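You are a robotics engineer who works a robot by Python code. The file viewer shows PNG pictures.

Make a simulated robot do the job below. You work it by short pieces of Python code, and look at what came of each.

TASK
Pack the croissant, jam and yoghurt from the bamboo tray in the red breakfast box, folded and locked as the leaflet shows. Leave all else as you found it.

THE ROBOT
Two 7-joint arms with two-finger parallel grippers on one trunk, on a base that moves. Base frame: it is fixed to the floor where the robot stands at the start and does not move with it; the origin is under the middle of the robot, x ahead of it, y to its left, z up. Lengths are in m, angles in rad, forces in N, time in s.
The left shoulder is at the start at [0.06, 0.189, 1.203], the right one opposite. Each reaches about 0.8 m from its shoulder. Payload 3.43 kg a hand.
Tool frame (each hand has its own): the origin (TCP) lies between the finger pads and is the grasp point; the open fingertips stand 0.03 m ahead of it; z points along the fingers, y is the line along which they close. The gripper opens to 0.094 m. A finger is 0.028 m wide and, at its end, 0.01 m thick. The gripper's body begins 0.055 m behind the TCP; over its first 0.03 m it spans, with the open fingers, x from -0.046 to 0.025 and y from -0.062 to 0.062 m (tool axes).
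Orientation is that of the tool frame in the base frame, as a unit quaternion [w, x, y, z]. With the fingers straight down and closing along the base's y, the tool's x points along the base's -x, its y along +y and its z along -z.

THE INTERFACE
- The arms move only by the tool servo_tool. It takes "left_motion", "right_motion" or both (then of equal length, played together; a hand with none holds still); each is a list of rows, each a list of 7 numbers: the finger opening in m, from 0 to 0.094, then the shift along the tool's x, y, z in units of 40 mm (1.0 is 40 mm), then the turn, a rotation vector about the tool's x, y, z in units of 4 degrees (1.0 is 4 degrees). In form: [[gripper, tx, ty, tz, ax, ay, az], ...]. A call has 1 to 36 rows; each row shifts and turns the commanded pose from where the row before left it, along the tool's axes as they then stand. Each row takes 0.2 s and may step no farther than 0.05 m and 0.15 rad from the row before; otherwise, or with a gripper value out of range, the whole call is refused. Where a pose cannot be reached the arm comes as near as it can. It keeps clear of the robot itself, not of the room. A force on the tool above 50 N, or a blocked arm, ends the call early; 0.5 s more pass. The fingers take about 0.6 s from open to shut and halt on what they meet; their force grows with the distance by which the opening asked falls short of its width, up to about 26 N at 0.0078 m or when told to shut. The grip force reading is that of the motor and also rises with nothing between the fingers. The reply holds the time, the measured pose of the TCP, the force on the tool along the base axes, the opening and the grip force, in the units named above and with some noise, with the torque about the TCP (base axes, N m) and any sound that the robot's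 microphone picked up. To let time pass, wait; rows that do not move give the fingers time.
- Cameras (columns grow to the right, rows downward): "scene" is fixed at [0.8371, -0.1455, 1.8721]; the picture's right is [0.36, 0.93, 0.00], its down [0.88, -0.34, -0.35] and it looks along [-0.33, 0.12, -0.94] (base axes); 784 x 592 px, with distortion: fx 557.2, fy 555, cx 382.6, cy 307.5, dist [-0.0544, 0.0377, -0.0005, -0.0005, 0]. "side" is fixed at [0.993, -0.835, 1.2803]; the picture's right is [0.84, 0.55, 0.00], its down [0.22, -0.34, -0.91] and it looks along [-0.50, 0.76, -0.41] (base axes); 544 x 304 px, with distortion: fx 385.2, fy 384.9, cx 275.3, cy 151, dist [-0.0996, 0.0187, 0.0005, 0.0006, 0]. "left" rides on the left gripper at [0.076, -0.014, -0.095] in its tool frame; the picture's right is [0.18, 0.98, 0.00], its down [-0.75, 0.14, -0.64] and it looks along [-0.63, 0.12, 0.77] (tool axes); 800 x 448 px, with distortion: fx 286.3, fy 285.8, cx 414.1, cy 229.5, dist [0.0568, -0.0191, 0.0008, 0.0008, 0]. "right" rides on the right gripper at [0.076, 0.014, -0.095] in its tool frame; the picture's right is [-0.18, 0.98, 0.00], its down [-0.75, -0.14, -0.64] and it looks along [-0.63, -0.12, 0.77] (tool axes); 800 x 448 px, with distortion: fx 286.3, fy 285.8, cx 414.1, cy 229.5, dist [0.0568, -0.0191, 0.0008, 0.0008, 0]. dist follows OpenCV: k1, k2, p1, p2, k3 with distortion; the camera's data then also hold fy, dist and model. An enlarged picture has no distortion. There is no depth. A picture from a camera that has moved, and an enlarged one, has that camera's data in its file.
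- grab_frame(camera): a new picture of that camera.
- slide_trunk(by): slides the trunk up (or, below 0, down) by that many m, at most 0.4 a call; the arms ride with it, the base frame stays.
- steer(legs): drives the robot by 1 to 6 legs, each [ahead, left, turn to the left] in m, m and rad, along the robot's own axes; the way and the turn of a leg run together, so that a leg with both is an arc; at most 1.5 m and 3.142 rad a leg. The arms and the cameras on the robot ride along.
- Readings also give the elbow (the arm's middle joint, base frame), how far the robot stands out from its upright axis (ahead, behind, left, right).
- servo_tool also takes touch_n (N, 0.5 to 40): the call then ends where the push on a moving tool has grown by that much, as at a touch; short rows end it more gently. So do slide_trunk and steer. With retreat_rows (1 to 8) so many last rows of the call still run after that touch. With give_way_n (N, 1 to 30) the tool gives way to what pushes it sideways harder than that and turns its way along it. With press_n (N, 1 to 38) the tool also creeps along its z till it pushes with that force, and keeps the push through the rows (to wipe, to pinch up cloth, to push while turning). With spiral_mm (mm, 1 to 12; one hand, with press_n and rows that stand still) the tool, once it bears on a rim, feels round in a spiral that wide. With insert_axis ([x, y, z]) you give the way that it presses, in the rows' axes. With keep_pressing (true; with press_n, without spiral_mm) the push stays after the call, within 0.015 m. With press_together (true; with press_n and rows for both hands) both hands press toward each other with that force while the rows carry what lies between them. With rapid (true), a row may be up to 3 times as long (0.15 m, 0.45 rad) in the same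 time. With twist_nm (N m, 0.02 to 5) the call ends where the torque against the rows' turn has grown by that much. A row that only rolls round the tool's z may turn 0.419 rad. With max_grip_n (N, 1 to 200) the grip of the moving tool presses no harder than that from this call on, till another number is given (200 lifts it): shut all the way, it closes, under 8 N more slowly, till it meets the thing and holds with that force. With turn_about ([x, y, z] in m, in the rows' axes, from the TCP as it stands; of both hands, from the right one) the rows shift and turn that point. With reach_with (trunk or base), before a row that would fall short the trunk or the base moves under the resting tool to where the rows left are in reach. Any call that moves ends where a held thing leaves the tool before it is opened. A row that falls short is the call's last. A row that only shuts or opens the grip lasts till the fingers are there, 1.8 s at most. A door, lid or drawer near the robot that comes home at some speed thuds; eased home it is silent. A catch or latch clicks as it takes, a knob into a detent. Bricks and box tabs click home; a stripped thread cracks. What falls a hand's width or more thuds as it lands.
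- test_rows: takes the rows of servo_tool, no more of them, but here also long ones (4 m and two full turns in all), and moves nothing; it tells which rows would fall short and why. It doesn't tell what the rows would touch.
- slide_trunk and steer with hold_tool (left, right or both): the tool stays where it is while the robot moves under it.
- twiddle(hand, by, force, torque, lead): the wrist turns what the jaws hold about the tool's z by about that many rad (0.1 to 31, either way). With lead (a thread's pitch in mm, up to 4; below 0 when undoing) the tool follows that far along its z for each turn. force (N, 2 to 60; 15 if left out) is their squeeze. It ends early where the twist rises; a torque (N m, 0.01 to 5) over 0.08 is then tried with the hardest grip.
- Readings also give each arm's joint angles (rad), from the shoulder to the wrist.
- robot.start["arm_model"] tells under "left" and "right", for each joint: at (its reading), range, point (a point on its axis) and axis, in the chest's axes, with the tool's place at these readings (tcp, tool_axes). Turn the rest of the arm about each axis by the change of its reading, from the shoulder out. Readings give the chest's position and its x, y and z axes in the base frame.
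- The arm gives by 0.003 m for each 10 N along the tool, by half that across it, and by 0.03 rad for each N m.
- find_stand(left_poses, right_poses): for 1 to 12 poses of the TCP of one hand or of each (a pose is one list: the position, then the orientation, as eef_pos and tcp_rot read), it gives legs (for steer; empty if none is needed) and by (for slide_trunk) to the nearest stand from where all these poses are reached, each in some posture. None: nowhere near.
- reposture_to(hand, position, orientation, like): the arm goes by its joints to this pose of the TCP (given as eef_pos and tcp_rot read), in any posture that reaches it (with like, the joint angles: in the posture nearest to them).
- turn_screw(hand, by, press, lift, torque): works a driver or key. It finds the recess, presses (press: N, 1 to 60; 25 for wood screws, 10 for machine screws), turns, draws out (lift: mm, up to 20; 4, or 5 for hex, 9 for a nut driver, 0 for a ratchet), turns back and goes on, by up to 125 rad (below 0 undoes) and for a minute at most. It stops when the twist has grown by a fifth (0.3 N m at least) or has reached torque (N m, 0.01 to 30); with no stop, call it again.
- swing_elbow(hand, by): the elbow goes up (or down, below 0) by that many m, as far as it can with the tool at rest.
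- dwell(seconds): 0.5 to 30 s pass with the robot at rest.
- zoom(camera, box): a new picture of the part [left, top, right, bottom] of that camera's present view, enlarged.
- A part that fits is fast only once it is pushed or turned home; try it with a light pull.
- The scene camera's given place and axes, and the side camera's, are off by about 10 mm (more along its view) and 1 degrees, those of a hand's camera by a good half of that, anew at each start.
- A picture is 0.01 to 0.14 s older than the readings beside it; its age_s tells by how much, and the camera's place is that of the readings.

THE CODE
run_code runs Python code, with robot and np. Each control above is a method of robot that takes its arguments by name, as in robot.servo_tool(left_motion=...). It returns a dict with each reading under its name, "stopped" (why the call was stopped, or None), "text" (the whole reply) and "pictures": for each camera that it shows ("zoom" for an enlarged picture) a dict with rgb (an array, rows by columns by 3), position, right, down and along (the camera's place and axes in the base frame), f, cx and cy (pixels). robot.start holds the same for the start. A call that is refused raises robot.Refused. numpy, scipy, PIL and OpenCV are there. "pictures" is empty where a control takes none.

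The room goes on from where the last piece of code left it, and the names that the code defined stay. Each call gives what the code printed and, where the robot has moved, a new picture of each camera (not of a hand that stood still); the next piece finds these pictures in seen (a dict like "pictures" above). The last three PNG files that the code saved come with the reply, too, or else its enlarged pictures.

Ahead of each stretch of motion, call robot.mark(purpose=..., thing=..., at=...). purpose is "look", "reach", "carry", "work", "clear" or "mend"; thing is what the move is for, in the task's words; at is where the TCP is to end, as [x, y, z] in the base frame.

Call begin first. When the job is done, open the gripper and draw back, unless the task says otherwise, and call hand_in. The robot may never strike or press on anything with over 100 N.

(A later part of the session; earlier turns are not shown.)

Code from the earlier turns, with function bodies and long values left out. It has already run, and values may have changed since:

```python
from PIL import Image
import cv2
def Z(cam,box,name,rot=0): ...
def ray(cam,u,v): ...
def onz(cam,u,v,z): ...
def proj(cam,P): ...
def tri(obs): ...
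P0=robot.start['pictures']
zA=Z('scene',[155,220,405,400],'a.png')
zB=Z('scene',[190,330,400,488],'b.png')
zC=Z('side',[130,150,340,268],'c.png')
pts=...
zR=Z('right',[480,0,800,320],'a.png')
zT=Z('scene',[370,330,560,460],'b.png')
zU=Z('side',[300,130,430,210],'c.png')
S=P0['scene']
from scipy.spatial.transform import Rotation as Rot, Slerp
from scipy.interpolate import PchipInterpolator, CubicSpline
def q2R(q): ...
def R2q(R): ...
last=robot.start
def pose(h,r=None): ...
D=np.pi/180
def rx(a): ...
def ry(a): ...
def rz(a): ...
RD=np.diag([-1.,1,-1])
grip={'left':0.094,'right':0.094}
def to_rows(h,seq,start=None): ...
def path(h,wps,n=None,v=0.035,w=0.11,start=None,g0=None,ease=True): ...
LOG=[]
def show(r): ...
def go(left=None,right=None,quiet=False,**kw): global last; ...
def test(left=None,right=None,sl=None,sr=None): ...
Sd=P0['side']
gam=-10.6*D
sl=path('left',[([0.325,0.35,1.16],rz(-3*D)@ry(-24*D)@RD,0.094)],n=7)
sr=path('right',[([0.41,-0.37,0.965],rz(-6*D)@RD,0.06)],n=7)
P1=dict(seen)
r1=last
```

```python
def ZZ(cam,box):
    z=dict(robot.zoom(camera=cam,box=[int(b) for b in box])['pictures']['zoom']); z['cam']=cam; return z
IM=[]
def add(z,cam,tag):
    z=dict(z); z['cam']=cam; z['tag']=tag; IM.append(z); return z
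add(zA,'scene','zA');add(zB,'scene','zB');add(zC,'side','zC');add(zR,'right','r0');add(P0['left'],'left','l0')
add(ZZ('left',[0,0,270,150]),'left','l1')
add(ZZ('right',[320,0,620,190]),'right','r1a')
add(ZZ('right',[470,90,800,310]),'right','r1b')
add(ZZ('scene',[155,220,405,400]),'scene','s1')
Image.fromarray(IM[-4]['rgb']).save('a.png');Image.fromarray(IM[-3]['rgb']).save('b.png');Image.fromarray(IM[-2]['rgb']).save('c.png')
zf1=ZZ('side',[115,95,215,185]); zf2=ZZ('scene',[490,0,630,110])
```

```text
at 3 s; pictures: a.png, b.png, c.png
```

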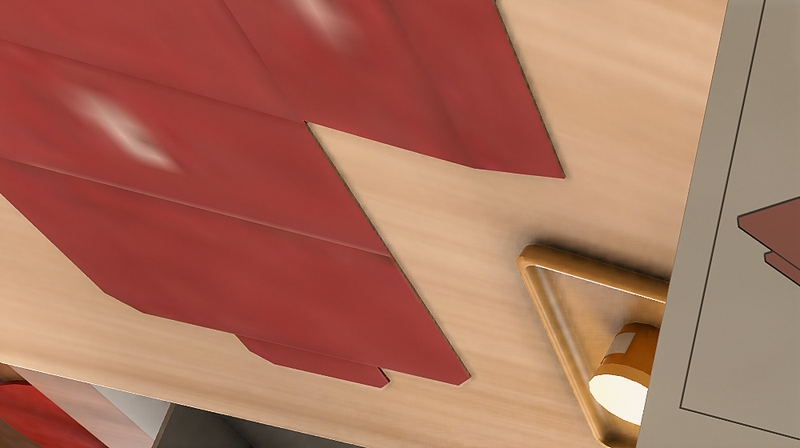

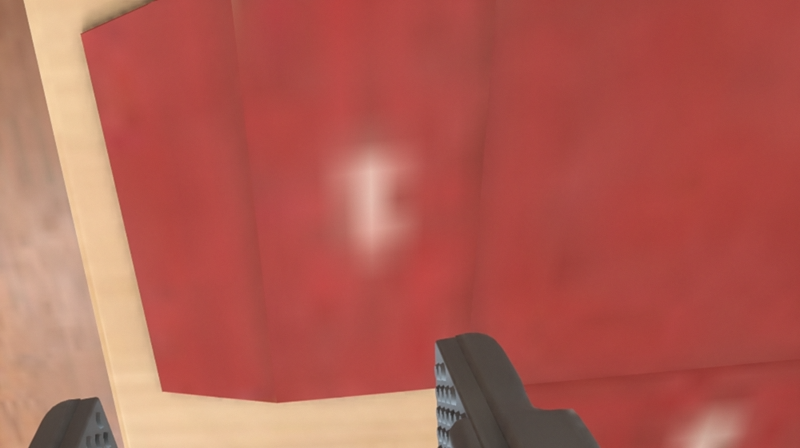

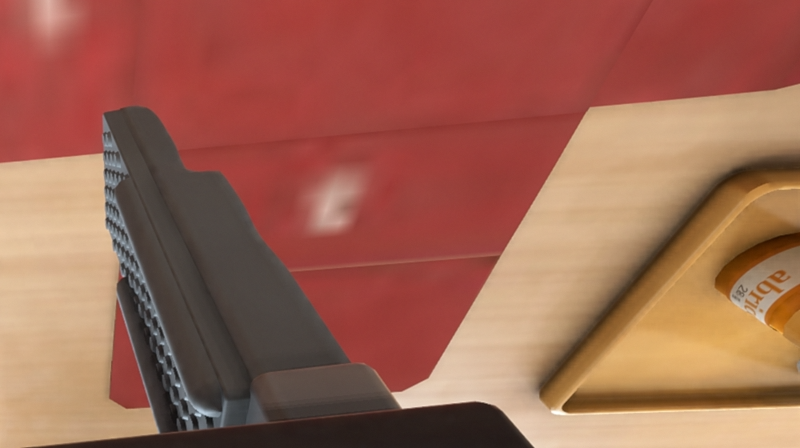

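```python
from scipy.optimize import least_squares
from scipy.ndimage import map_coordinates, gaussian_filter
CAMS=['scene','side','left','right']
CORR={c:np.zeros(6) for c in CAMS}
def fix(cam,name=None,corr=None):
    name=name or cam['cam']; d=(corr or CORR)[name]
    Rc=np.stack([cam['right'],cam['down'],cam['along']],1).astype(float)
    U,_,Vt=np.linalg.svd(Rc); Rc=U@Vt
    R2=Rc@Rot.from_rotvec(d[3:]).as_matrix()
    o=dict(cam); o['position']=np.array(cam['position'])+Rc@d[:3]; o['right'],o['down'],o['along']=R2.T; o['cam']=name
    return o
names=['x0','y0','gam','z0','W','Dp','H','lf','tp','ff','c','ll','tw','tl','tc','sp','sw','sl','Dw']
M=dict(x0=0.429,y0=-0.217,gam=-10.6*D,z0=0.802,W=0.205,Dp=0.141,H=0.076,lf=0.045,tp=0.011,ff=0.054,c=0.011,ll=0.117,tw=0.08,tl=0.025,tc=0.008,sp=0.026,sw=0.006,sl=0.085,Dw=0.141)
def outline(m):
    W,Dp,H=m['W']/2,m['Dp']/2,m['H']; f=-Dp-H-m['ff']; b=Dp+H+m['ll']; Dw=m['Dw']/2
    half=[(f,W-m['c']),(f+m['c'],W),(-Dw,W),(-Dw,W+H),(-Dw+m['tp'],W+H+m['lf']),(Dw-m['tp'],W+H+m['lf']),(Dw,W+H),(Dw,W),(b-m['c'],W),(b,W-m['c']),(b,m['tw']/2),(b+m['tl']-m['tc'],m['tw']/2),(b+m['tl'],m['tw']/2-m['tc'])]
    poly=half+[(u,-v) for u,v in half[::-1]]
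    segs=[(poly[i],poly[(i+1)%len(poly)]) for i in range(len(poly))]
    s0=-Dp-H-m['sp']; a,l=m['sw']/2,m['sl']/2
    sl=[(s0-a,l),(s0-a,-l),(s0+a,-l),(s0+a,l)]
    segs+=[(sl[i],sl[(i+1)%4]) for i in range(4)]
    return np.array(segs)
def toW(m,uv):
    uv=np.atleast_2d(uv); c,s=np.cos(m['gam']),np.sin(m['gam'])
    return np.stack([m['x0']+c*uv[:,0]-s*uv[:,1],m['y0']+s*uv[:,0]+c*uv[:,1],np.full(len(uv),m['z0'])],1)
def redness(rgb):
    a=gaussian_filter(rgb.astype(float),(0.8,0.8,0)); return a[...,1]/(a[...,0]+1),a[...,0]
def find_edges(im,m,rng):
    cam=fix(im); g,R=im.setdefault('red',redness(im['rgb'])); Hh,Ww=g.shape; out=[]
    for i,(a,b) in enumerate(outline(m)):
        n=max(2,int(np.linalg.norm(b-a)/0.006))
        for t in (np.arange(n)+0.5)/n:
            if min(t,1-t)*np.linalg.norm(b-a)<0.002: continue
            d=(b-a)/np.linalg.norm(b-a); q=a+(b-a)*t; nrm=np.array([-d[1],d[0]])
            Pw=toW(m,[q,q+d*0.001,q+nrm*0.001])
            if (Pw[0]-cam['position'])@cam['along']<0.03: continue
            pp=proj(cam,Pw); tt=pp[1]-pp[0]; tt/=np.linalg.norm(tt); nn=np.array([-tt[1],tt[0]]); sc=nn@(pp[2]-pp[0])
            if sc<0: nn=-nn; sc=-sc
            rr=max(rng*1000*sc,4) if i<26 else max(min(rng,0.003)*1000*sc,3)
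            s=np.arange(-rr,rr,0.25); xy=pp[0]+s[:,None]*nn
            if xy.min()<1 or xy[:,0].max()>Ww-2 or xy[:,1].max()>Hh-2: continue
            v=map_coordinates(g,[xy[:,1],xy[:,0]],order=1); br=map_coordinates(R,[xy[:,1],xy[:,0]],order=1)
            if not(v[0]<0.48 and 0.62<v[-1]<0.88 and br[-1]>140): continue
            k=np.where((v[:-1]<0.55)&(v[1:]>=0.55))[0]
            if len(k)!=1: continue
            k=k[0]; x=s[k]+0.25*(0.55-v[k])/(v[k+1]-v[k])
            out.append((i,t,pp[0]+x*nn,sc))
    return out
EXTRA=[]
def bundle(E,m0,wpx=0.0006):
    def unpack(x):
        return dict(zip(names,x[:len(names)])),{c:x[len(names)+6*i:len(names)+6*i+6] for i,c in enumerate(CAMS)}
    def res(x):
        m,co=unpack(x); sg=outline(m); r=[]
        for im,e in E:
            if not len(e): continue
            cam=fix(im,corr=co); I=np.array([k[0] for k in e]); T=np.array([k[1] for k in e])[:,None]; X=np.array([k[2] for k in e]); sc=np.array([k[3] for k in e])
            a,b=sg[I,0],sg[I,1]; q=a+(b-a)*T
            p0=proj(cam,toW(m,q)); p1=proj(cam,toW(m,q+(b-a)*0.01)); tt=p1-p0; tt/=np.linalg.norm(tt,axis=1)[:,None]
            r.append(((X-p0)[:,0]*-tt[:,1]+(X-p0)[:,1]*tt[:,0])/sc/1000/wpx/np.sqrt(max(len(e),20)/20))
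        for c in CAMS:
            s=np.array([.008,.008,.014,.015,.015,.015])*(1 if c in('scene','side') else 0.55); r.append(co[c]/s)
        for f in EXTRA: r.append(np.atleast_1d(f(m,co)))
        r.append([(m[k]-M00[k])/0.02 for k in names[4:]])
        return np.concatenate(r)
    x0=np.r_[[m0[k] for k in names],np.concatenate([CORR[c] for c in CAMS])]
    s=least_squares(res,x0,loss='soft_l1',f_scale=2.0,x_scale=0.01)
    cov=np.linalg.pinv(s.jac.T@s.jac)
    return unpack(s.x),s,np.sqrt(np.diag(cov))
M00=dict(M)
# first: corner-based start
cornersM={'bNR':lambda m:(-m['Dw']/2,-m['W']/2),'bNL':lambda m:(-m['Dw']/2,m['W']/2),'bFL':lambda m:(m['Dw']/2,m['W']/2),'bFR':lambda m:(m['Dw']/2,-m['W']/2),
'fR1':lambda m:(-m['Dw']/2+m['tp'],-m['W']/2-m['H']-m['lf']),'fR2':lambda m:(m['Dw']/2-m['tp'],-m['W']/2-m['H']-m['lf']),
'fL1':lambda m:(-m['Dw']/2+m['tp'],m['W']/2+m['H']+m['lf']),'fL2':lambda m:(m['Dw']/2-m['tp'],m['W']/2+m['H']+m['lf']),
'lidR':lambda m:(m['Dp']/2+m['H']+m['ll'],-m['W']/2+m['c']),'lidL':lambda m:(m['Dp']/2+m['H']+m['ll'],m['W']/2-m['c'])}
T={i['tag']:i for i in IM}
cobs=[]
for k,(a,b) in pts.items():
    if k in cornersM:
        cobs.append((T['zA'] if a[0] is zA else T['zB'],k,a[1],a[2])); cobs.append((T['zC'],k,b[0]/2,b[1]/2))
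cobs+=[(T['l1'],'bFL',305,121),(T['l1'],'fL2',565,177),(T['l1'],'lidL',462,385),(T['l1'],'lidR',143,313),(T['r1a'],'fR1',81,34),(T['r1a'],'fR2',162,391),(T['r1b'],'bFL',590,107),(T['r1b'],'lidL',402,392),(T['r0'],'bFR',546,243),(T['r0'],'fR1',434,8)]
def cres(m,co): return np.concatenate([(proj(fix(im,corr=co),toW(m,cornersM[k](m)))[0]-[u,v])/2 for im,k,u,v in cobs])
EXTRA=[cres]
(M,CORR),s,sd=bundle([],M)
print(s.cost,{k:round(v,4) for k,v in M.items()},CORR)
EXTRA=[]
for rng in (0.006,0.004):
    E=[(im,find_edges(im,M,rng)) for im in IM]
    (M,CORR),s,sd=bundle(E,M)
    print([(im['tag'],len(e)) for im,e in E],s.cost)
print({k:(round(v,4),round(q,4)) for (k,v),q in zip(M.items(),sd)});print(CORR)
```

```text
7.808487219916172 {'x0': np.float64(0.4358), 'y0': np.float64(-0.1994), 'gam': np.float64(-0.1828), 'z0': np.float64(0.8062), 'W': np.float64(0.2028), 'Dp': np.float64(0.141), 'H': np.float64(0.0756), 'lf': np.float64(0.0446), 'tp': np.float64(0.0115), 'ff': np.float64(0.054), 'c': np.float64(0.0128), 'll': np.float64(0.117), 'tw': np.float64(0.08), 'tl': np.float64(0.025), 'tc': np.float64(0.008), 'sp': np.float64(0.026), 'sw': np.float64(0.006), 'sl': np.float64(0.085), 'Dw': np.float64(0.1396)} {'scene': array([ 0.0002, -0.0012,  0.0142, -0.0008,  0.0128, -0.0003]), 'side': array([-0.0008, -0.0113, -0.0072,  0.0028, -0.0016, -0.0033]), 'left': array([ 0.0015, -0.0029, -0.0019,  0.0037, -0.0036,  0.01  ]), 'right': array([-0.0015,  0.003 ,  0.0057,  0.0019, -0.0034, -0.0012])}
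[('zA', 214), ('zB', 133), ('zC', 280), ('r0', 48), ('l0', 26), ('l1', 106), ('r1a', 37), ('r1b', 65), ('s1', 198)] 17.616513247195652
[('zA', 214), ('zB', 129), ('zC', 277), ('r0', 48), ('l0', 26), ('l1', 106), ('r1a', 38), ('r1b', 69), ('s1', 209)] 14.275973280529794
{'x0': (np.float64(0.4343), np.float64(0.0015)), 'y0': (np.float64(-0.2017), np.float64(0.0027)), 'gam': (np.float64(-0.1847), np.float64(0.0025)), 'z0': (np.float64(0.8052), np.float64(0.0018)), 'W': (np.float64(0.2005), np.float64(0.0004)), 'Dp': (np.float64(0.1418), np.float64(0.0164)), 'H': (np.float64(0.0751), np.float64(0.0015)), 'lf': (np.float64(0.0453), np.float64(0.0015)), 'tp': (np.float64(0.01), np.float64(0.0003)), 'ff': (np.float64(0.0577), np.float64(0.0082)), 'c': (np.float64(0.0119), np.float64(0.0005)), 'll': (np.float64(0.1149), np.float64(0.0082)), 'tw': (np.float64(0.0803), np.float64(0.001)), 'tl': (np.float64(0.0245), np.float64(0.0004)), 'tc': (np.float64(0.0093), np.float64(0.0009)), 'sp': (np.float64(0.026), np.float64(0.02)), 'sw': (np.float64(0.006), np.float64(0.02)), 'sl': (np.float64(0.085), np.float64(0.02)), 'Dw': (np.float64(0.1364), np.float64(0.0004))}
{'scene': array([ 0.0009, -0.0043,  0.0223, -0.0041,  0.0095,  0.0023]), 'side': array([-0.0066, -0.0093, -0.0017,  0.002 ,  0.0018, -0.0026]), 'left': array([ 0.0021, -0.0014, -0.0037,  0.0085, -0.0049,  0.0112]), 'right': array([-0.0032,  0.0013,  0.0062,  0.0016, -0.0039, -0.0026])}
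at 3 s; pictures: none, as the robot has not moved
```

```python
def rectify(im,m,u0,u1,v0,v1,s=4000,z=None):
    cam=fix(im); U,V=np.meshgrid(np.arange(u0,u1,1/s),np.arange(v0,v1,1/s),indexing='ij')
    Pw=toW(m,np.stack([U.ravel(),V.ravel()],1))
    if z is not None: Pw[:,2]=z
    pp=proj(cam,Pw).astype(np.float32)
    out=cv2.remap(im['rgb'],pp[:,0].reshape(U.shape),pp[:,1].reshape(U.shape),cv2.INTER_CUBIC)
    for u in np.arange(np.ceil(u0*100),u1*100):
        y=int((u/100-u0)*s); cv2.line(out,(0,y),(12,y),(0,0,0),1); cv2.putText(out,str(int(u*10)),(14,y+4),0,0.35,(0,0,0),1)
    for v in np.arange(np.ceil(v0*100),v1*100):
        x=int((v/100-v0)*s); cv2.line(out,(x,0),(x,12),(0,0,0),1); cv2.putText(out,str(int(v*10)),(x-10,24),0,0.35,(0,0,0),1)
    return out
zs1=ZZ('scene',[205,222,335,320]); zs2=ZZ('scene',[225,385,355,483])
Image.fromarray(rectify(zs1,M,-0.215,-0.06,-0.115,0.115)).save('a.png')
Image.fromarray(rectify(zs2,M,0.13,0.295,-0.115,0.115)).save('b.png')
def uv(im,u,v,z=None,m=None):
    m=m or M; p=onz(fix(im),u,v,z or m['z0']); c,s=np.cos(m['gam']),np.sin(m['gam']); d=p[:2]-[m['x0'],m['y0']]
    return np.array([c*d[0]+s*d[1],-s*d[0]+c*d[1]])
for k in [(210,165),(510,116),(102,297),(643,205),(115,502),(682,402),(219,274),(528,224),(561,425),(238,483)]: print(k,uv(T['zA'],*k))
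for k in [(172,303),(560,229)]: print(k,uv(T['zB'],*k))
for k in [(276,402),(232,5),(495,10),(475,320),(600,378),(790,361)]: print('r1a',k,uv(T['r1a'],*k))
for k in [(495,256),(300,270),(200,149),(570,114)]: print('r1b',k,uv(T['r1b'],*k))
S_=dict(S);S_['cam']='scene'
for k in [(157,222),(160,545),(695,160)]: print('table',uv(S_,*k))
```

```text
(210, 165) [-0.1481 -0.0989]
(510, 116) [-0.1476  0.1007]
(102, 297) [-0.0681 -0.1749]
(643, 205) [-0.0679  0.177 ]
(115, 502) [ 0.068  -0.1759]
(682, 402) [0.069 0.178]
(219, 274) [-0.0702 -0.0999]
(528, 224) [-0.0683  0.1009]
(561, 425) [0.0698 0.1009]
(238, 483) [ 0.0699 -0.1007]
(172, 303) [ 0.1519 -0.0993]
(560, 229) [0.1507 0.1003]
r1a (276, 402) [ 0.0681 -0.1761]
r1a (232, 5) [-0.0598 -0.1756]
r1a (495, 10) [-0.0505 -0.1004]
r1a (475, 320) [ 0.042  -0.0988]
r1a (600, 378) [ 0.071 -0.048]
r1a (790, 361) [0.0714 0.0236]
r1b (495, 256) [0.1516 0.0981]
r1b (300, 270) [ 0.1507 -0.0026]
r1b (200, 149) [ 0.0713 -0.0673]
r1b (570, 114) [0.0712 0.0943]
table [-0.2825 -0.2251]
table [ 0.3625 -0.2527]
table [-0.2251  0.9768]
at 3 s; pictures: a.png, b.png
```

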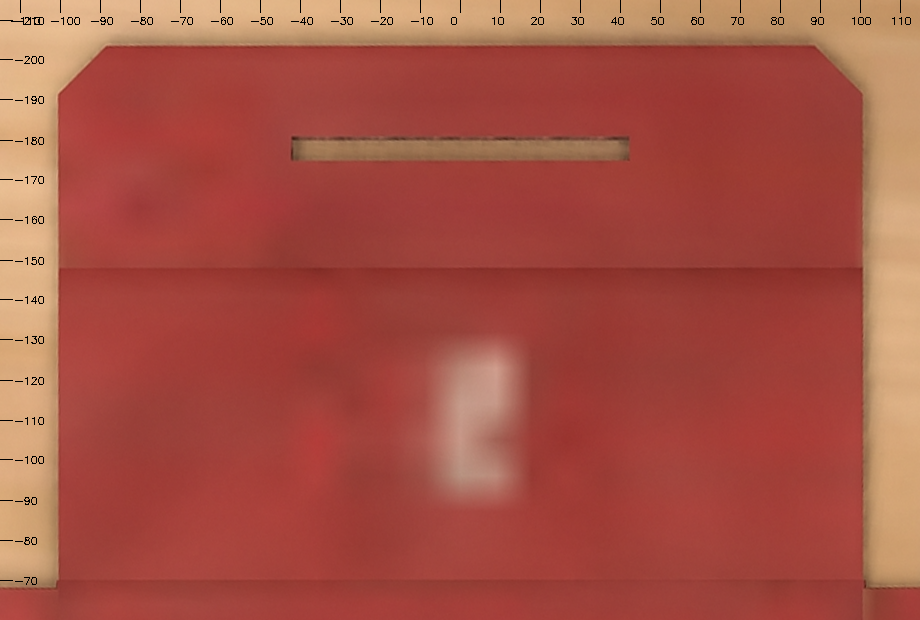

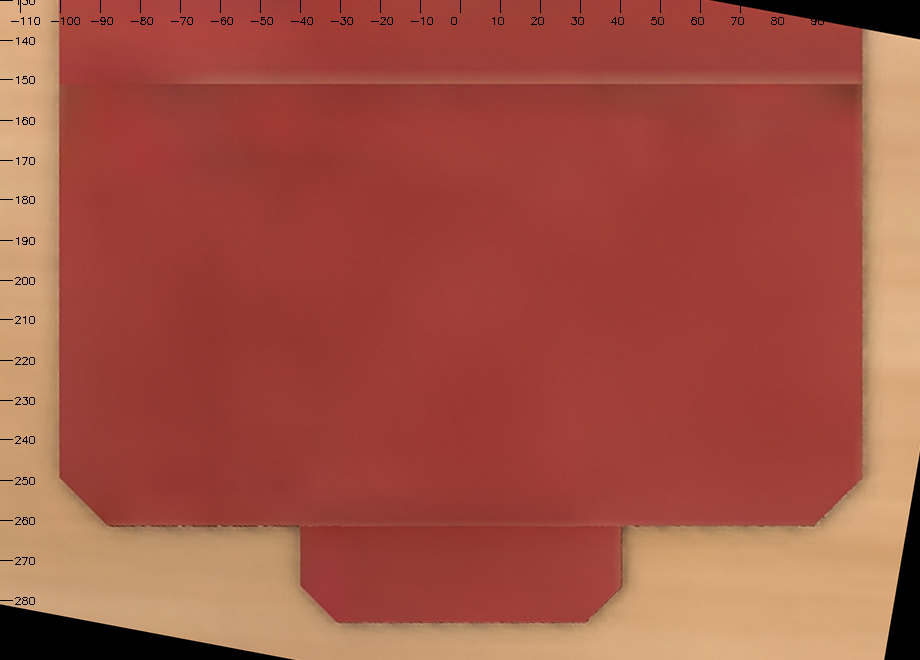

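```python
zT['cam']='scene'; zU['cam']='side'; Sd_=dict(Sd); Sd_['cam']='side'
fT,fU=fix(zT),fix(zU)
jam,e=tri([(fT,182,244),(fU,179.5,135)]); print('jam top',jam,e,'dia',np.linalg.norm(onz(fT,133,244,jam[2])-onz(fT,232,244,jam[2])))
yog,e=tri([(fT,444,357),(fU,352,98)]); print('yog top',yog,e,'dia',np.linalg.norm(onz(fT,365,357,yog[2])-onz(fT,523,357,yog[2])))
print('cro tipR',tri([(fT,354,184),(fU,220,137)]))
for k in [(354,184),(556,150),(450,148),(465,254),(470,195),(410,205),(525,190)]: print(k,onz(fT,*k,0.83))
print('tray',tri([(fT,42,155),(fU,62,180)]),tri([(fT,92,518),(fU,262,270)]),tri([(fT,742,428),(fU,490,128)]),tri([(fT,660,75),(fU,300,64)]))
l1=dict(P1['left']); l1['cam']='left'
print('leaf',tri([(fix(S_),446,199),(fix(l1),212,171)]),tri([(fix(S_),720,170),(fix(l1),595,260),(fix(Sd_),383,47)]))
Z('side',[325,140,405,190],'a.png')
Z('scene',[445,340,525,400],'b.png')
Z('side',[90,150,300,304],'c.png')
```

```text
jam top [0.6445 0.001  0.853 ] [0.0005, 0.0005] dia 0.04412139244028273
yog top [0.7342 0.0848 0.8715] [0.0005, 0.0005] dia 0.06805681473011672
cro tipR (array([0.6395, 0.0927, 0.8123]), [0.0009, 0.0009])
(354, 184) [0.6436 0.089  0.83  ]
(556, 150) [0.6627 0.1828 0.83  ]
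(450, 148) [0.644  0.1374 0.83  ]
(465, 254) [0.6918 0.1229 0.83  ]
(470, 195) [0.6676 0.1367 0.83  ]
(410, 205) [0.6619 0.109  0.83  ]
(525, 190) [0.6746 0.1613 0.83  ]
tray (array([ 0.5759, -0.0385,  0.8159]), [0.0004, 0.0004]) (array([ 0.7377, -0.0779,  0.818 ]), [0.0003, 0.0003]) (array([0.8057, 0.2087, 0.8174]), [0.0015, 0.0015]) (array([0.644 , 0.249 , 0.8161]), [0.0012, 0.0012])
leaf (array([0.4317, 0.1549, 1.0622]), [0.0226, 0.0226]) (array([0.5314, 0.5943, 1.069 ]), [0.0027, 0.0016, 0.002])
at 3 s; pictures: a.png, b.png, c.png
```

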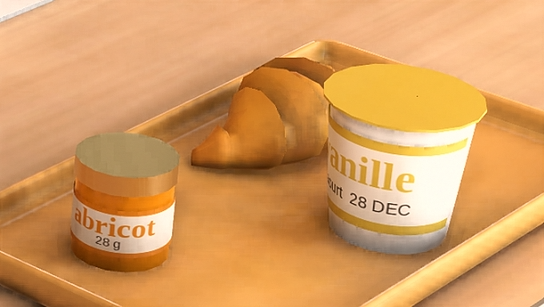

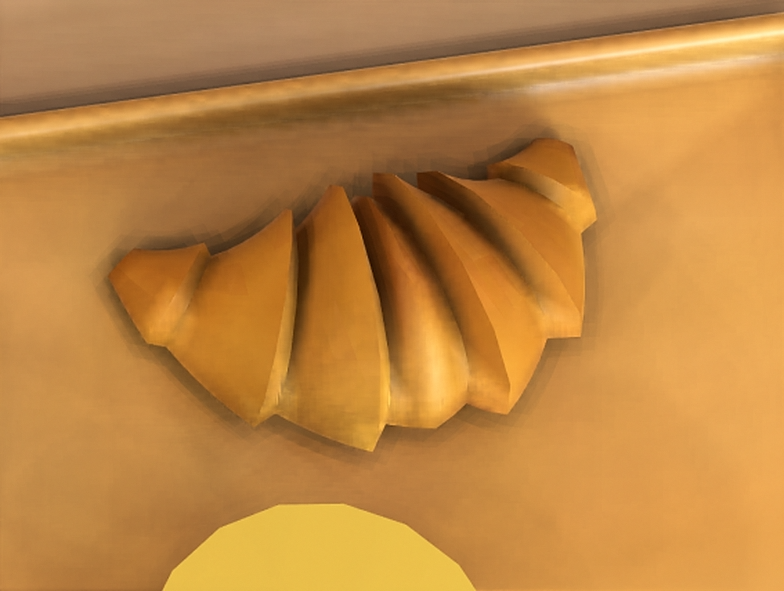

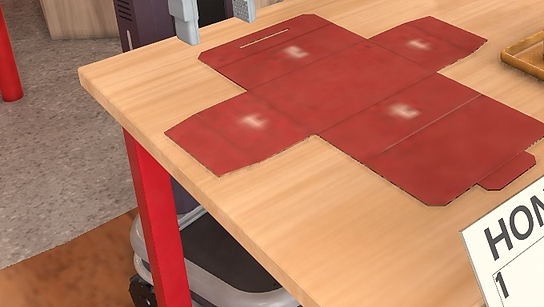

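```python
BX=dict(x0=M['x0'],y0=M['y0'],gam=M['gam'],zt=M['z0']-0.0015)
def Bp(u,v,z,b=None):
    b=b or BX; c,s=np.cos(b['gam']),np.sin(b['gam'])
    return np.array([b['x0']+c*u-s*v,b['y0']+s*u+c*v,b['zt']+z])
def Bi(p,b=None):
    b=b or BX; c,s=np.cos(b['gam']),np.sin(b['gam']); d=np.array(p)-[b['x0'],b['y0'],b['zt']]
    return np.array([c*d[0]+s*d[1],-s*d[0]+c*d[1],d[2]])
def BR(yaw=0,lu=0,lv=0,b=None):
    # tool down, yawed by yaw (deg); top of the tool leaning toward +u by lu and toward +v by lv (deg)
    b=b or BX
    return rz(b['gam'])@rx(-lv*D)@ry(lu*D)@rz(yaw*D)@RD
def tcp_for(pt,R,off): return np.array(pt)-R@np.array(off)
RL=BR(0,0,2.0)
pL=tcp_for(Bp(0,0.2205+0.008,0.035),RL,[0,0.047,0.03])
RR=BR(0,0,0); pR=tcp_for(Bp(0,-0.05,0.03),RR,[0,0,0.03])
sl=path('left',[([0.335,0.14,1.15],rz(-7*D)@ry(-10*D)@RD,0.094),([0.41,-0.01,1.04],BR(0,-2,2),0.094),(pL,RL,0.094)],n=15,v=0.04)
sr=path('right',[(pR+[0,-0.03,0.04],RR,0.02),(pR,RR,0.0)],n=15)
test(left=sl,right=sr)
robot.mark(purpose='reach',thing='left side wall of the red box',at=list(pL))
r=go(left=sl,right=sr)
print(pL,pR)
```

```text
every row is in reach
Traceback (most recent call last):
  File "code13", line 21, in <module>
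    r=go(left=sl,right=sr)
  File "code6", line 48, in go
    r=robot.servo_tool(**args,**kw); last=r; LOG.append(r)
Refused: row 8 steps farther than a row can; nothing moved
at 3 s; pictures: scene, side
```

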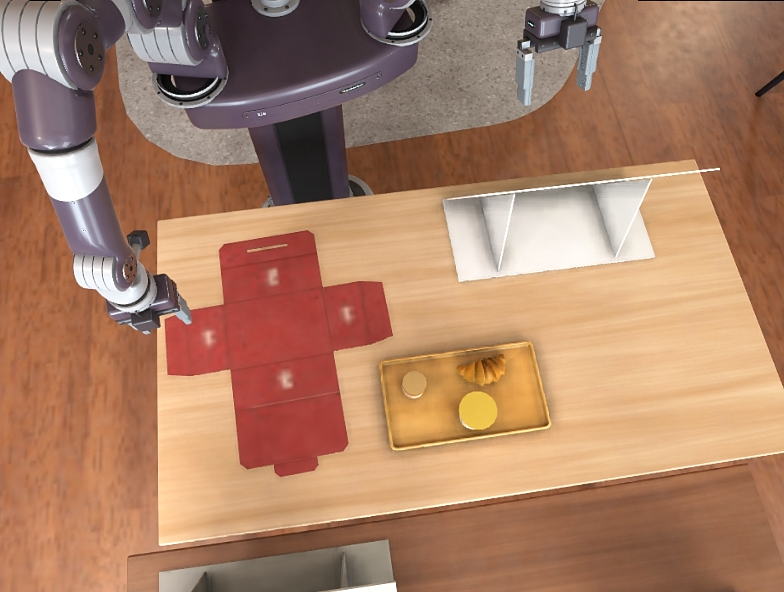

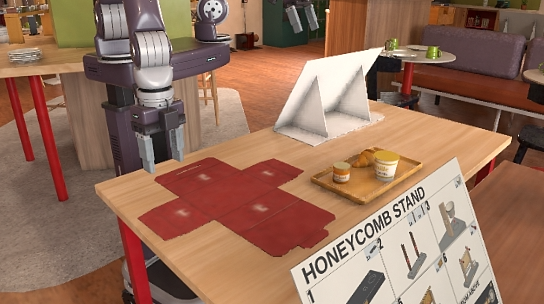

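```python
sl=path('left',[([0.335,0.14,1.15],rz(-7*D)@ry(-10*D)@RD,0.094),([0.41,-0.01,1.04],BR(0,-2,2),0.094),(pL,RL,0.094)],n=18,v=0.04)
sr=path('right',[(pR+[0,-0.03,0.04],RR,0.02),(pR,RR,0.0)],n=18)
print(np.linalg.norm(np.array(to_rows('left',sl))[:,1:4],axis=1).max()*0.04)
robot.mark(purpose='reach',thing='left side wall of the red box',at=[float(x) for x in pL])
r=go(left=sl,right=sr)
print(pL,pR)
```

```text
0.04243408280488981
left [ 0.4654 -0.0209  0.8703] z-axis [-0.0131 -0.0329 -0.9994] y-axis [ 0.1829  0.9825 -0.0348] F [0.3, -0.5, 0.5] M [0.0, 0.02, 0.0] w 0.0941 gf 0.2
right [ 0.4262 -0.2522  0.8643] z-axis [ 0.0002  0.002  -1.    ] y-axis [0.1714 0.9852 0.002 ] F [0.4, -1.1, 0.1] M [0.0, 0.0, 0.02] w 0.0 gf 18.5
t 6.9 stopped None
left joints allow a turn about the tool's z of: [3.142, -2.793] | right joints allow a turn about the tool's z of: [2.967, -2.967]
[ 0.4678 -0.0222  0.8703] [ 0.4251 -0.2508  0.8637]
at 7 s; pictures: scene, right, left, side
```

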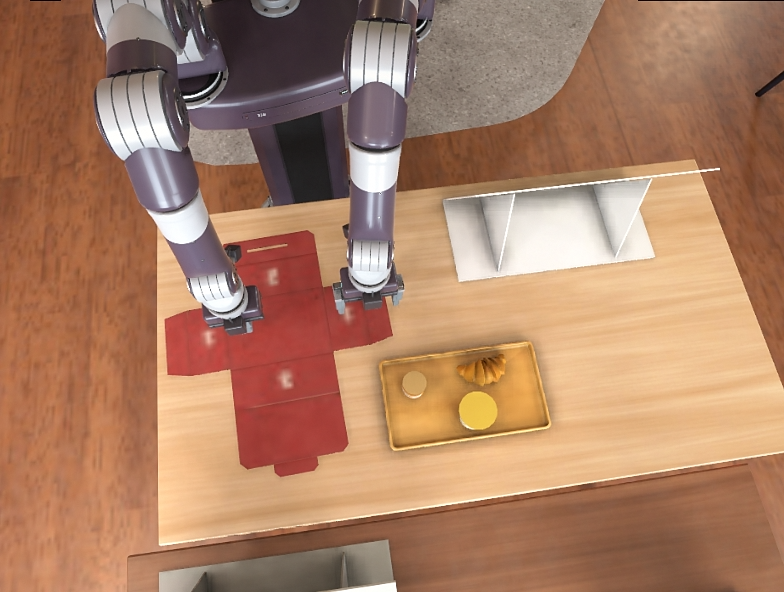

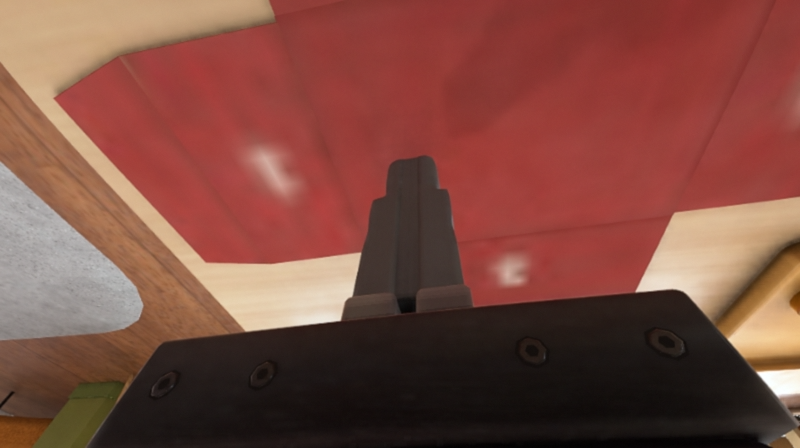

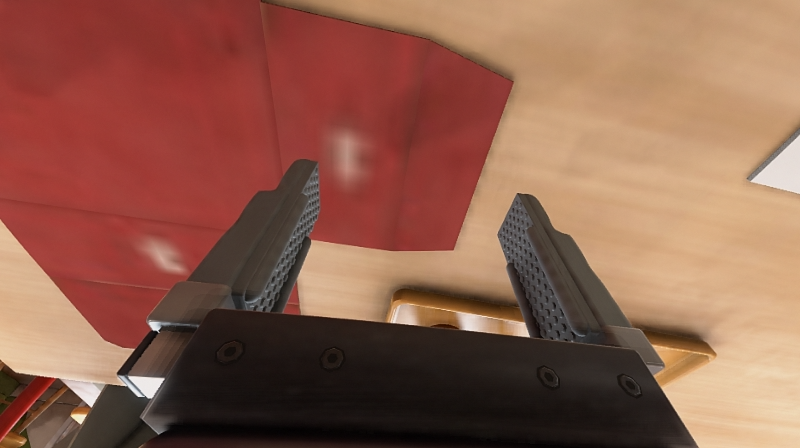

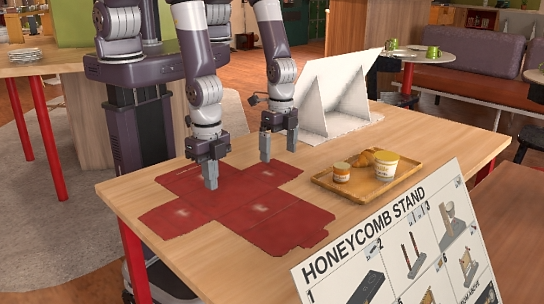

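```python
g=robot.grab_frame(camera='left'); print(g.keys()); print(g['text'])
for i in range(4):
    g=robot.grab_frame(camera='left'); print(g['pictures']['left']['position'],g['pictures']['left']['along'],g.get('left_eef_pos'))
add(ZZ('left',[230,0,680,255]),'left','l2a'); add(ZZ('left',[0,160,340,360]),'left','l2b')
add(ZZ('right',[0,0,480,275]),'right','r2a'); add(ZZ('right',[560,150,800,300]),'right','r2b')
for rng in (0.005,0.003):
    E=[(im,find_edges(im,M,rng)) for im in IM]
    (M,CORR),s,sd=bundle(E,M)
    print([(im['tag'],len(e)) for im,e in E],s.cost)
print({k:(round(float(v),4),round(float(q),4)) for (k,v),q in zip(M.items(),sd)});print(CORR)
a=ZZ('left',[470,170,603,245]); b=ZZ('left',[250,140,383,215]); c=ZZ('right',[350,130,483,205])
for z,n in ((a,'a'),(b,'b'),(c,'c')): Image.fromarray(z['rgb']).save(n+'.png')
fa,fb,fc=a,b,c; r2=last
```

```text
dict_keys(['stopped', 'text', 'taken', 'pictures'])
taken
[ 0.3904 -0.0176  0.9645] [ 0.6317 -0.0252 -0.7749] None
[ 0.3904 -0.0176  0.9645] [ 0.6317 -0.0252 -0.7749] None
[ 0.3904 -0.0176  0.9645] [ 0.6317 -0.0252 -0.7749] None
[ 0.3904 -0.0176  0.9645] [ 0.6317 -0.0252 -0.7749] None
[('zA', 214), ('zB', 131), ('zC', 277), ('r0', 48), ('l0', 26), ('l1', 108), ('r1a', 37), ('r1b', 66), ('s1', 209), ('l2a', 47), ('l2b', 36), ('r2a', 56), ('r2b', 21)] 41.49967401709634
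[('zA', 215), ('zB', 128), ('zC', 274), ('r0', 48), ('l0', 27), ('l1', 105), ('r1a', 38), ('r1b', 67), ('s1', 210), ('l2a', 46), ('l2b', 42), ('r2a', 56), ('r2b', 21)] 63.576487762150265
{'x0': (0.4307, 0.0007), 'y0': (-0.202, 0.0017), 'gam': (-0.1779, 0.001), 'z0': (0.8036, 0.0011), 'W': (0.1996, 0.0002), 'Dp': (0.1413, 0.0164), 'H': (0.0749, 0.0011), 'lf': (0.0451, 0.0011), 'tp': (0.0101, 0.0003), 'ff': (0.0572, 0.0082), 'c': (0.0117, 0.0004), 'll': (0.1143, 0.0082), 'tw': (0.0799, 0.001), 'tl': (0.0242, 0.0004), 'tc': (0.0092, 0.0009), 'sp': (0.026, 0.02), 'sw': (0.006, 0.02), 'sl': (0.085, 0.02), 'Dw': (0.1357, 0.0002)}
{'scene': array([ 0.0009, -0.0083,  0.0304, -0.0045,  0.007 , -0.0041]), 'side': array([-0.0049, -0.0084,  0.0055,  0.0019, -0.0041, -0.0055]), 'left': array([-0.0023, -0.0092, -0.0055,  0.01  ,  0.001 ,  0.0052]), 'right': array([-0.0039, -0.0013,  0.0073,  0.0033,  0.0014, -0.0074])}
at 7 s; pictures: a.png, b.png, c.png
```

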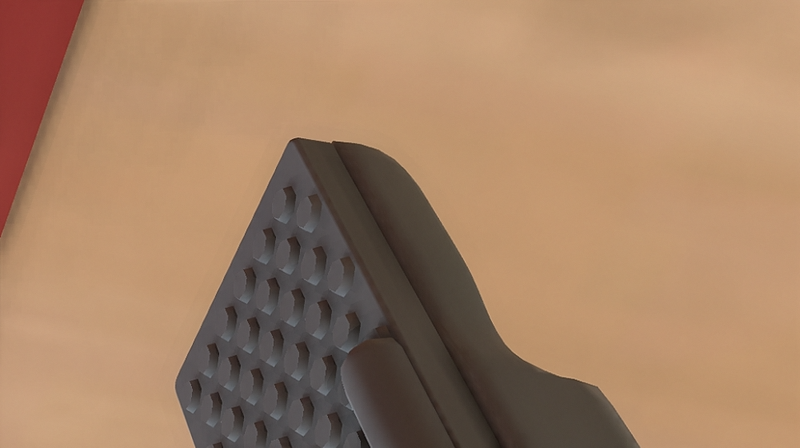

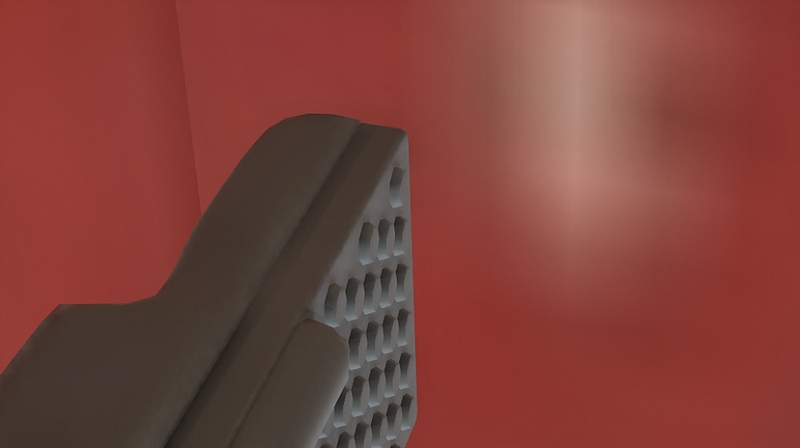

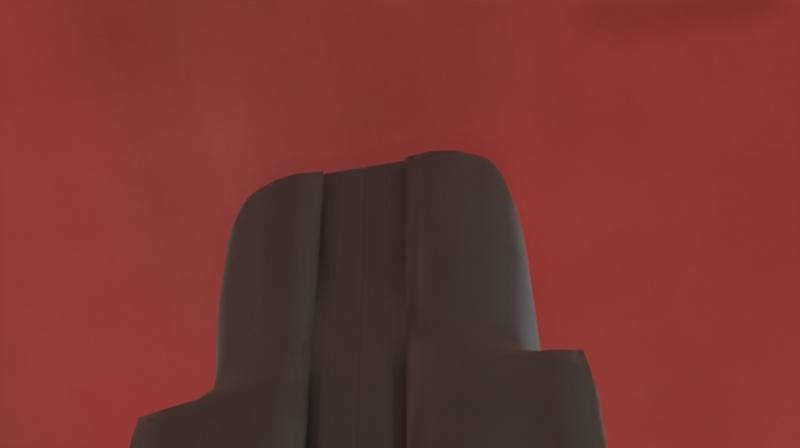

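```python
def camtool(h):
    sgn=-1 if h=='left' else 1
    p=np.array([0.076,0.014*sgn,-0.095]); a=np.array([-0.63,-0.12*sgn,0.77])
    return p
for rr,PP in ((robot.start,P0),(r1,P1),(r2,seen)):
    for h in ('left','right'):
        p,R=pose(h,rr); c=PP[h]; print(h,R.T@(np.array(c['position'])-p),R.T@np.array(c['right']),R.T@np.array(c['along']))
for i in range(3):
    d=robot.dwell(seconds=0.5)
    cl=robot.grab_frame(camera='left')['pictures']['left']
    print(d['left_eef_pos'],d['left_tcp_rot'],d['right_eef_pos'],d['right_tcp_rot'],d['left_contact_force'],d['right_contact_force'],d['robot x, y, heading'],d['chest position'],cl['position'],cl['along'],d['left_joint angles'])
last=d
```

```text
left [ 0.0756 -0.013  -0.0947] [ 0.1851  0.9827 -0.001 ] [-0.6306  0.1197  0.7668]
right [ 0.0784  0.0153 -0.0949] [-0.1844  0.9828 -0.0014] [-0.6326 -0.1176  0.7654]
left [ 0.0763 -0.0157 -0.094 ] [ 0.1851  0.9828 -0.0034] [-0.6311  0.1214  0.7662]
right [ 0.0755  0.0141 -0.0962] [-0.181   0.9834 -0.0024] [-0.6319 -0.1145  0.7666]
left [ 0.075  -0.0138 -0.0933] [ 0.1819  0.9833 -0.0012] [-0.6309  0.1177  0.767 ]
right [ 0.0768  0.0133 -0.0961] [-0.1858  0.9826 -0.0008] [-0.6311 -0.1187  0.7666]
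[0.4653, -0.0213, 0.8705] [-0.004, 0.093, 0.996, -0.017] [0.4263, -0.2527, 0.864] [0.001, 0.086, 0.996, 0.001] [-0.3, 0.4, 0.8] [0.0, 0.0, 1.7] [0.0002, 0.0018, 0.004] [0.0018, -0.0003, 1.2021] [ 0.3902 -0.018   0.9645] [ 0.6329 -0.0256 -0.7739] [-0.463, 1.014, 0.267, 1.379, 0.075, 0.478, 0.211]
[0.4653, -0.0213, 0.8705] [-0.004, 0.093, 0.996, -0.017] [0.4262, -0.2527, 0.8641] [0.001, 0.086, 0.996, 0.001] [0.0, 0.2, 0.0] [0.5, -0.6, 0.1] [0.0002, 0.0018, 0.004] [0.0017, -0.0003, 1.2021] [ 0.3901 -0.018   0.9645] [ 0.6329 -0.0255 -0.7739] [-0.463, 1.014, 0.267, 1.379, 0.075, 0.478, 0.211]
[0.4653, -0.0213, 0.8705] [-0.004, 0.093, 0.996, -0.017] [0.4262, -0.2527, 0.8641] [0.001, 0.086, 0.996, 0.001] [-0.8, -0.3, -0.5] [0.4, 0.1, 0.1] [0.0002, 0.0018, 0.004] [0.0017, -0.0003, 1.2021] [ 0.3901 -0.018   0.9646] [ 0.6329 -0.0255 -0.7739] [-0.463, 1.014, 0.267, 1.379, 0.075, 0.478, 0.211]
at 8 s; pictures: scene, side
```

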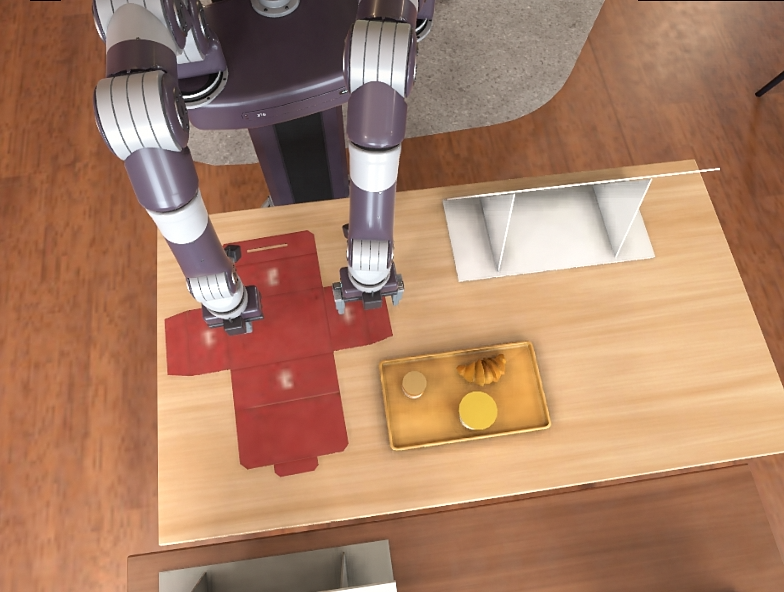

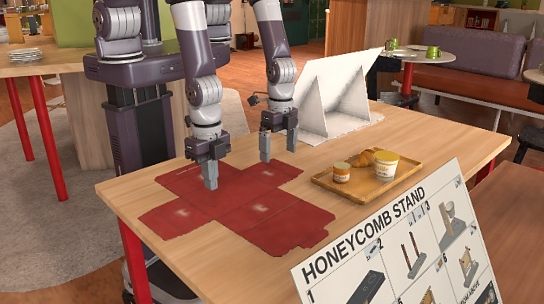

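```python
def nomcam(h,z):
    s=-1 if h=='left' else 1
    p=np.array([0.076,0.014*s,-0.095]); a=np.array([-0.6311,-0.1180*s,0.7667]); a/=np.linalg.norm(a)
    r=np.array([a[1],-a[0],0]); r/=np.linalg.norm(r); d=np.cross(a,r)
    o=dict(z); o.update(position=p,right=r,down=d,along=a,cam=h); return o
print(nomcam('left',{}),nomcam('right',{}))
FOBS=[('left',fa,294,138,1,0.047),('left',fa,175,386,-1,0.047),('left',fb,407,130,1,-0.047),('left',fb,417,420,-1,-0.047),
('right',fc,365,167,1,0.0),('right',zR,367,191,1,0.047),('right',zR,362,268,-1,0.047),('right',zR,58,244,1,-0.047),('right',zR,88,309,-1,-0.047),('right',T['r1a'],435,341,1,0.03),('right',T['r1a'],98,398,1,-0.03)]
GRP={'r0':'r0','l0':'l0','l1':'l1','r1a':'r1','r1b':'r1','l2a':'l2','l2b':'l2','r2a':'r2','r2b':'r2'}
def bundle2(E,m0,fixed={},wpx=0.0005):
    G=sorted(set(GRP.values())); nn=len(names)
    def unpack(x):
        return dict(zip(names,x[:nn])),{c:x[nn+6*i:nn+6*i+6] for i,c in enumerate(CAMS)},{g:x[nn+24+6*i:nn+30+6*i] for i,g in enumerate(G)},x[-2:]
    def res(x):
        m,co,nu,(w2,zt)=unpack(x); sg=outline(m); r=[]
        for im,e in E:
            if not len(e): continue
            c2=dict(co)
            if im['tag'] in GRP: c2[im['cam']]=co[im['cam']]+nu[GRP[im['tag']]]
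            cam=fix(im,corr=c2); I=np.array([k[0] for k in e]); T_=np.array([k[1] for k in e])[:,None]; X=np.array([k[2] for k in e]); sc=np.array([k[3] for k in e])
            a,b=sg[I,0],sg[I,1]; q=a+(b-a)*T_
            p0=proj(cam,toW(m,q)); p1=proj(cam,toW(m,q+(b-a)*0.01)); tt=p1-p0; tt/=np.linalg.norm(tt,axis=1)[:,None]
            r.append(((X-p0)[:,0]*-tt[:,1]+(X-p0)[:,1]*tt[:,0])/sc/1000/wpx/np.sqrt(max(len(e),20)/20))
        for c in CAMS:
            s=np.array([.008,.008,.016,.012,.012,.012])*(1 if c in('scene','side') else 0.55); r.append(co[c]/s)
        for g in G: r.append(nu[g]/np.array([.001,.001,.001,.003,.003,.003]))
        for h,z,u,v,sx,y in FOBS:
            r.append((proj(fix(nomcam(h,z),corr=co),[sx*w2,y,zt])[0]-[u,v])/z['f']*0.15/0.0003)
        r.append([(w2-0.012)/0.003,(zt-0.0293)/0.0005])
        r.append([(m[k]-M00[k])/0.02 for k in names[4:]])
        r.append([(m[k]-v)/sg_ for k,(v,sg_) in fixed.items()])
        return np.concatenate(r)
    x0=np.r_[[m0[k] for k in names],np.concatenate([CORR[c] for c in CAMS]),np.zeros(6*len(G)),0.012,0.0293]
    s=least_squares(res,x0,loss='soft_l1',f_scale=2.0,x_scale=0.01)
    return unpack(s.x),s,np.sqrt(np.diag(np.linalg.pinv(s.jac.T@s.jac)))
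FIXD={'W':(0.2,0.0003),'Dp':(0.14,0.0001)}
(M,CORR,NU,FG),s,sd=bundle2(E,M,FIXD)
print(s.cost,{k:(round(float(v),4),round(float(q),4)) for (k,v),q in zip(M.items(),sd)});print(CORR,NU,FG)
```

```text
{'position': array([ 0.076, -0.014, -0.095]), 'right': array([0.1838, 0.983 , 0.    ]), 'down': array([-0.7536,  0.1409, -0.642 ]), 'along': array([-0.6311,  0.118 ,  0.7667]), 'cam': 'left'} {'position': array([ 0.076,  0.014, -0.095]), 'right': array([-0.1838,  0.983 ,  0.    ]), 'down': array([-0.7536, -0.1409, -0.642 ]), 'along': array([-0.6311, -0.118 ,  0.7667]), 'cam': 'right'}
45.15101921466872 {'x0': (0.438, 0.0006), 'y0': (-0.2015, 0.0005), 'gam': (-0.1831, 0.0016), 'z0': (0.7999, 0.0008), 'W': (0.1997, 0.0003), 'Dp': (0.14, 0.0001), 'H': (0.0744, 0.001), 'lf': (0.0455, 0.001), 'tp': (0.0099, 0.0002), 'ff': (0.0581, 0.0011), 'c': (0.0118, 0.0004), 'll': (0.1153, 0.0011), 'tw': (0.0799, 0.0009), 'tl': (0.0243, 0.0003), 'tc': (0.0092, 0.0007), 'sp': (0.026, 0.02), 'sw': (0.006, 0.02), 'sl': (0.085, 0.02), 'Dw': (0.1356, 0.0003)}
{'scene': array([ 0.0026, -0.0029,  0.0317, -0.0074,  0.0084,  0.0006]), 'side': array([-0.0037, -0.0035,  0.0035,  0.0017,  0.0014, -0.0037]), 'left': array([-0.001 , -0.0051,  0.003 ,  0.012 , -0.0036,  0.0072]), 'right': array([-0.0004, -0.0001,  0.0143,  0.0009, -0.0018, -0.003 ])} {'l0': array([ 0.0009, -0.0009,  0.0009,  0.0029, -0.0002, -0.0075]), 'l1': array([ 0.0006, -0.0003,  0.0001, -0.0008,  0.0005,  0.0027]), 'l2': array([-0.0004,  0.0004, -0.0003,  0.0003,  0.0002,  0.0026]), 'r0': array([-0.0005,  0.0002,  0.0001,  0.0002, -0.0008,  0.001 ]), 'r1': array([-0.0008,  0.0001, -0.0006, -0.    , -0.0008, -0.0008]), 'r2': array([ 0.0004,  0.0008,  0.    , -0.0008, -0.0006, -0.0008])} [0.0133 0.0292]
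at 8 s; pictures: none, as the robot has not moved
```

```python
p,R=pose('right')
zs=[0.856,0.848,0.843,0.840]+list(np.arange(0.838,0.8225,-0.0015))
robot.mark(purpose='work',thing='hold down the base of the red box',at=[float(p[0]),float(p[1]),0.831])
r=go(right=[(np.r_[p[:2],z],RR,0.0) for z in zs],touch_n=4)
```

```text
left [ 0.4653 -0.0212  0.8705] z-axis [-0.0111 -0.0331 -0.9994] y-axis [ 0.1849  0.9821 -0.0346] F [-0.3, -0.5, 0.3] M [0.05, -0.03, 0.02] w 0.0941 gf 0.1
right [ 0.4262 -0.2539  0.8323] z-axis [ 0.0044  0.0036 -1.    ] y-axis [0.1871 0.9823 0.0044] F [1.0, -0.5, 0.7] M [-0.03, 0.04, -0.01] w 0.0 gf 18.2
t 11.7 stopped stopped in row 13 (right hand): the force on the tool changed by as much as was asked; the commanded pose now lies on the row's line, as far along as the tool got
right joints allow a turn about the tool's z of: [2.967, -2.967] | stopped in row 13 (right hand): the force on the tool changed by as much as was asked; the commanded pose now lies on the row's line, as far along as the tool got
at 12 s; pictures: scene, right, side
```

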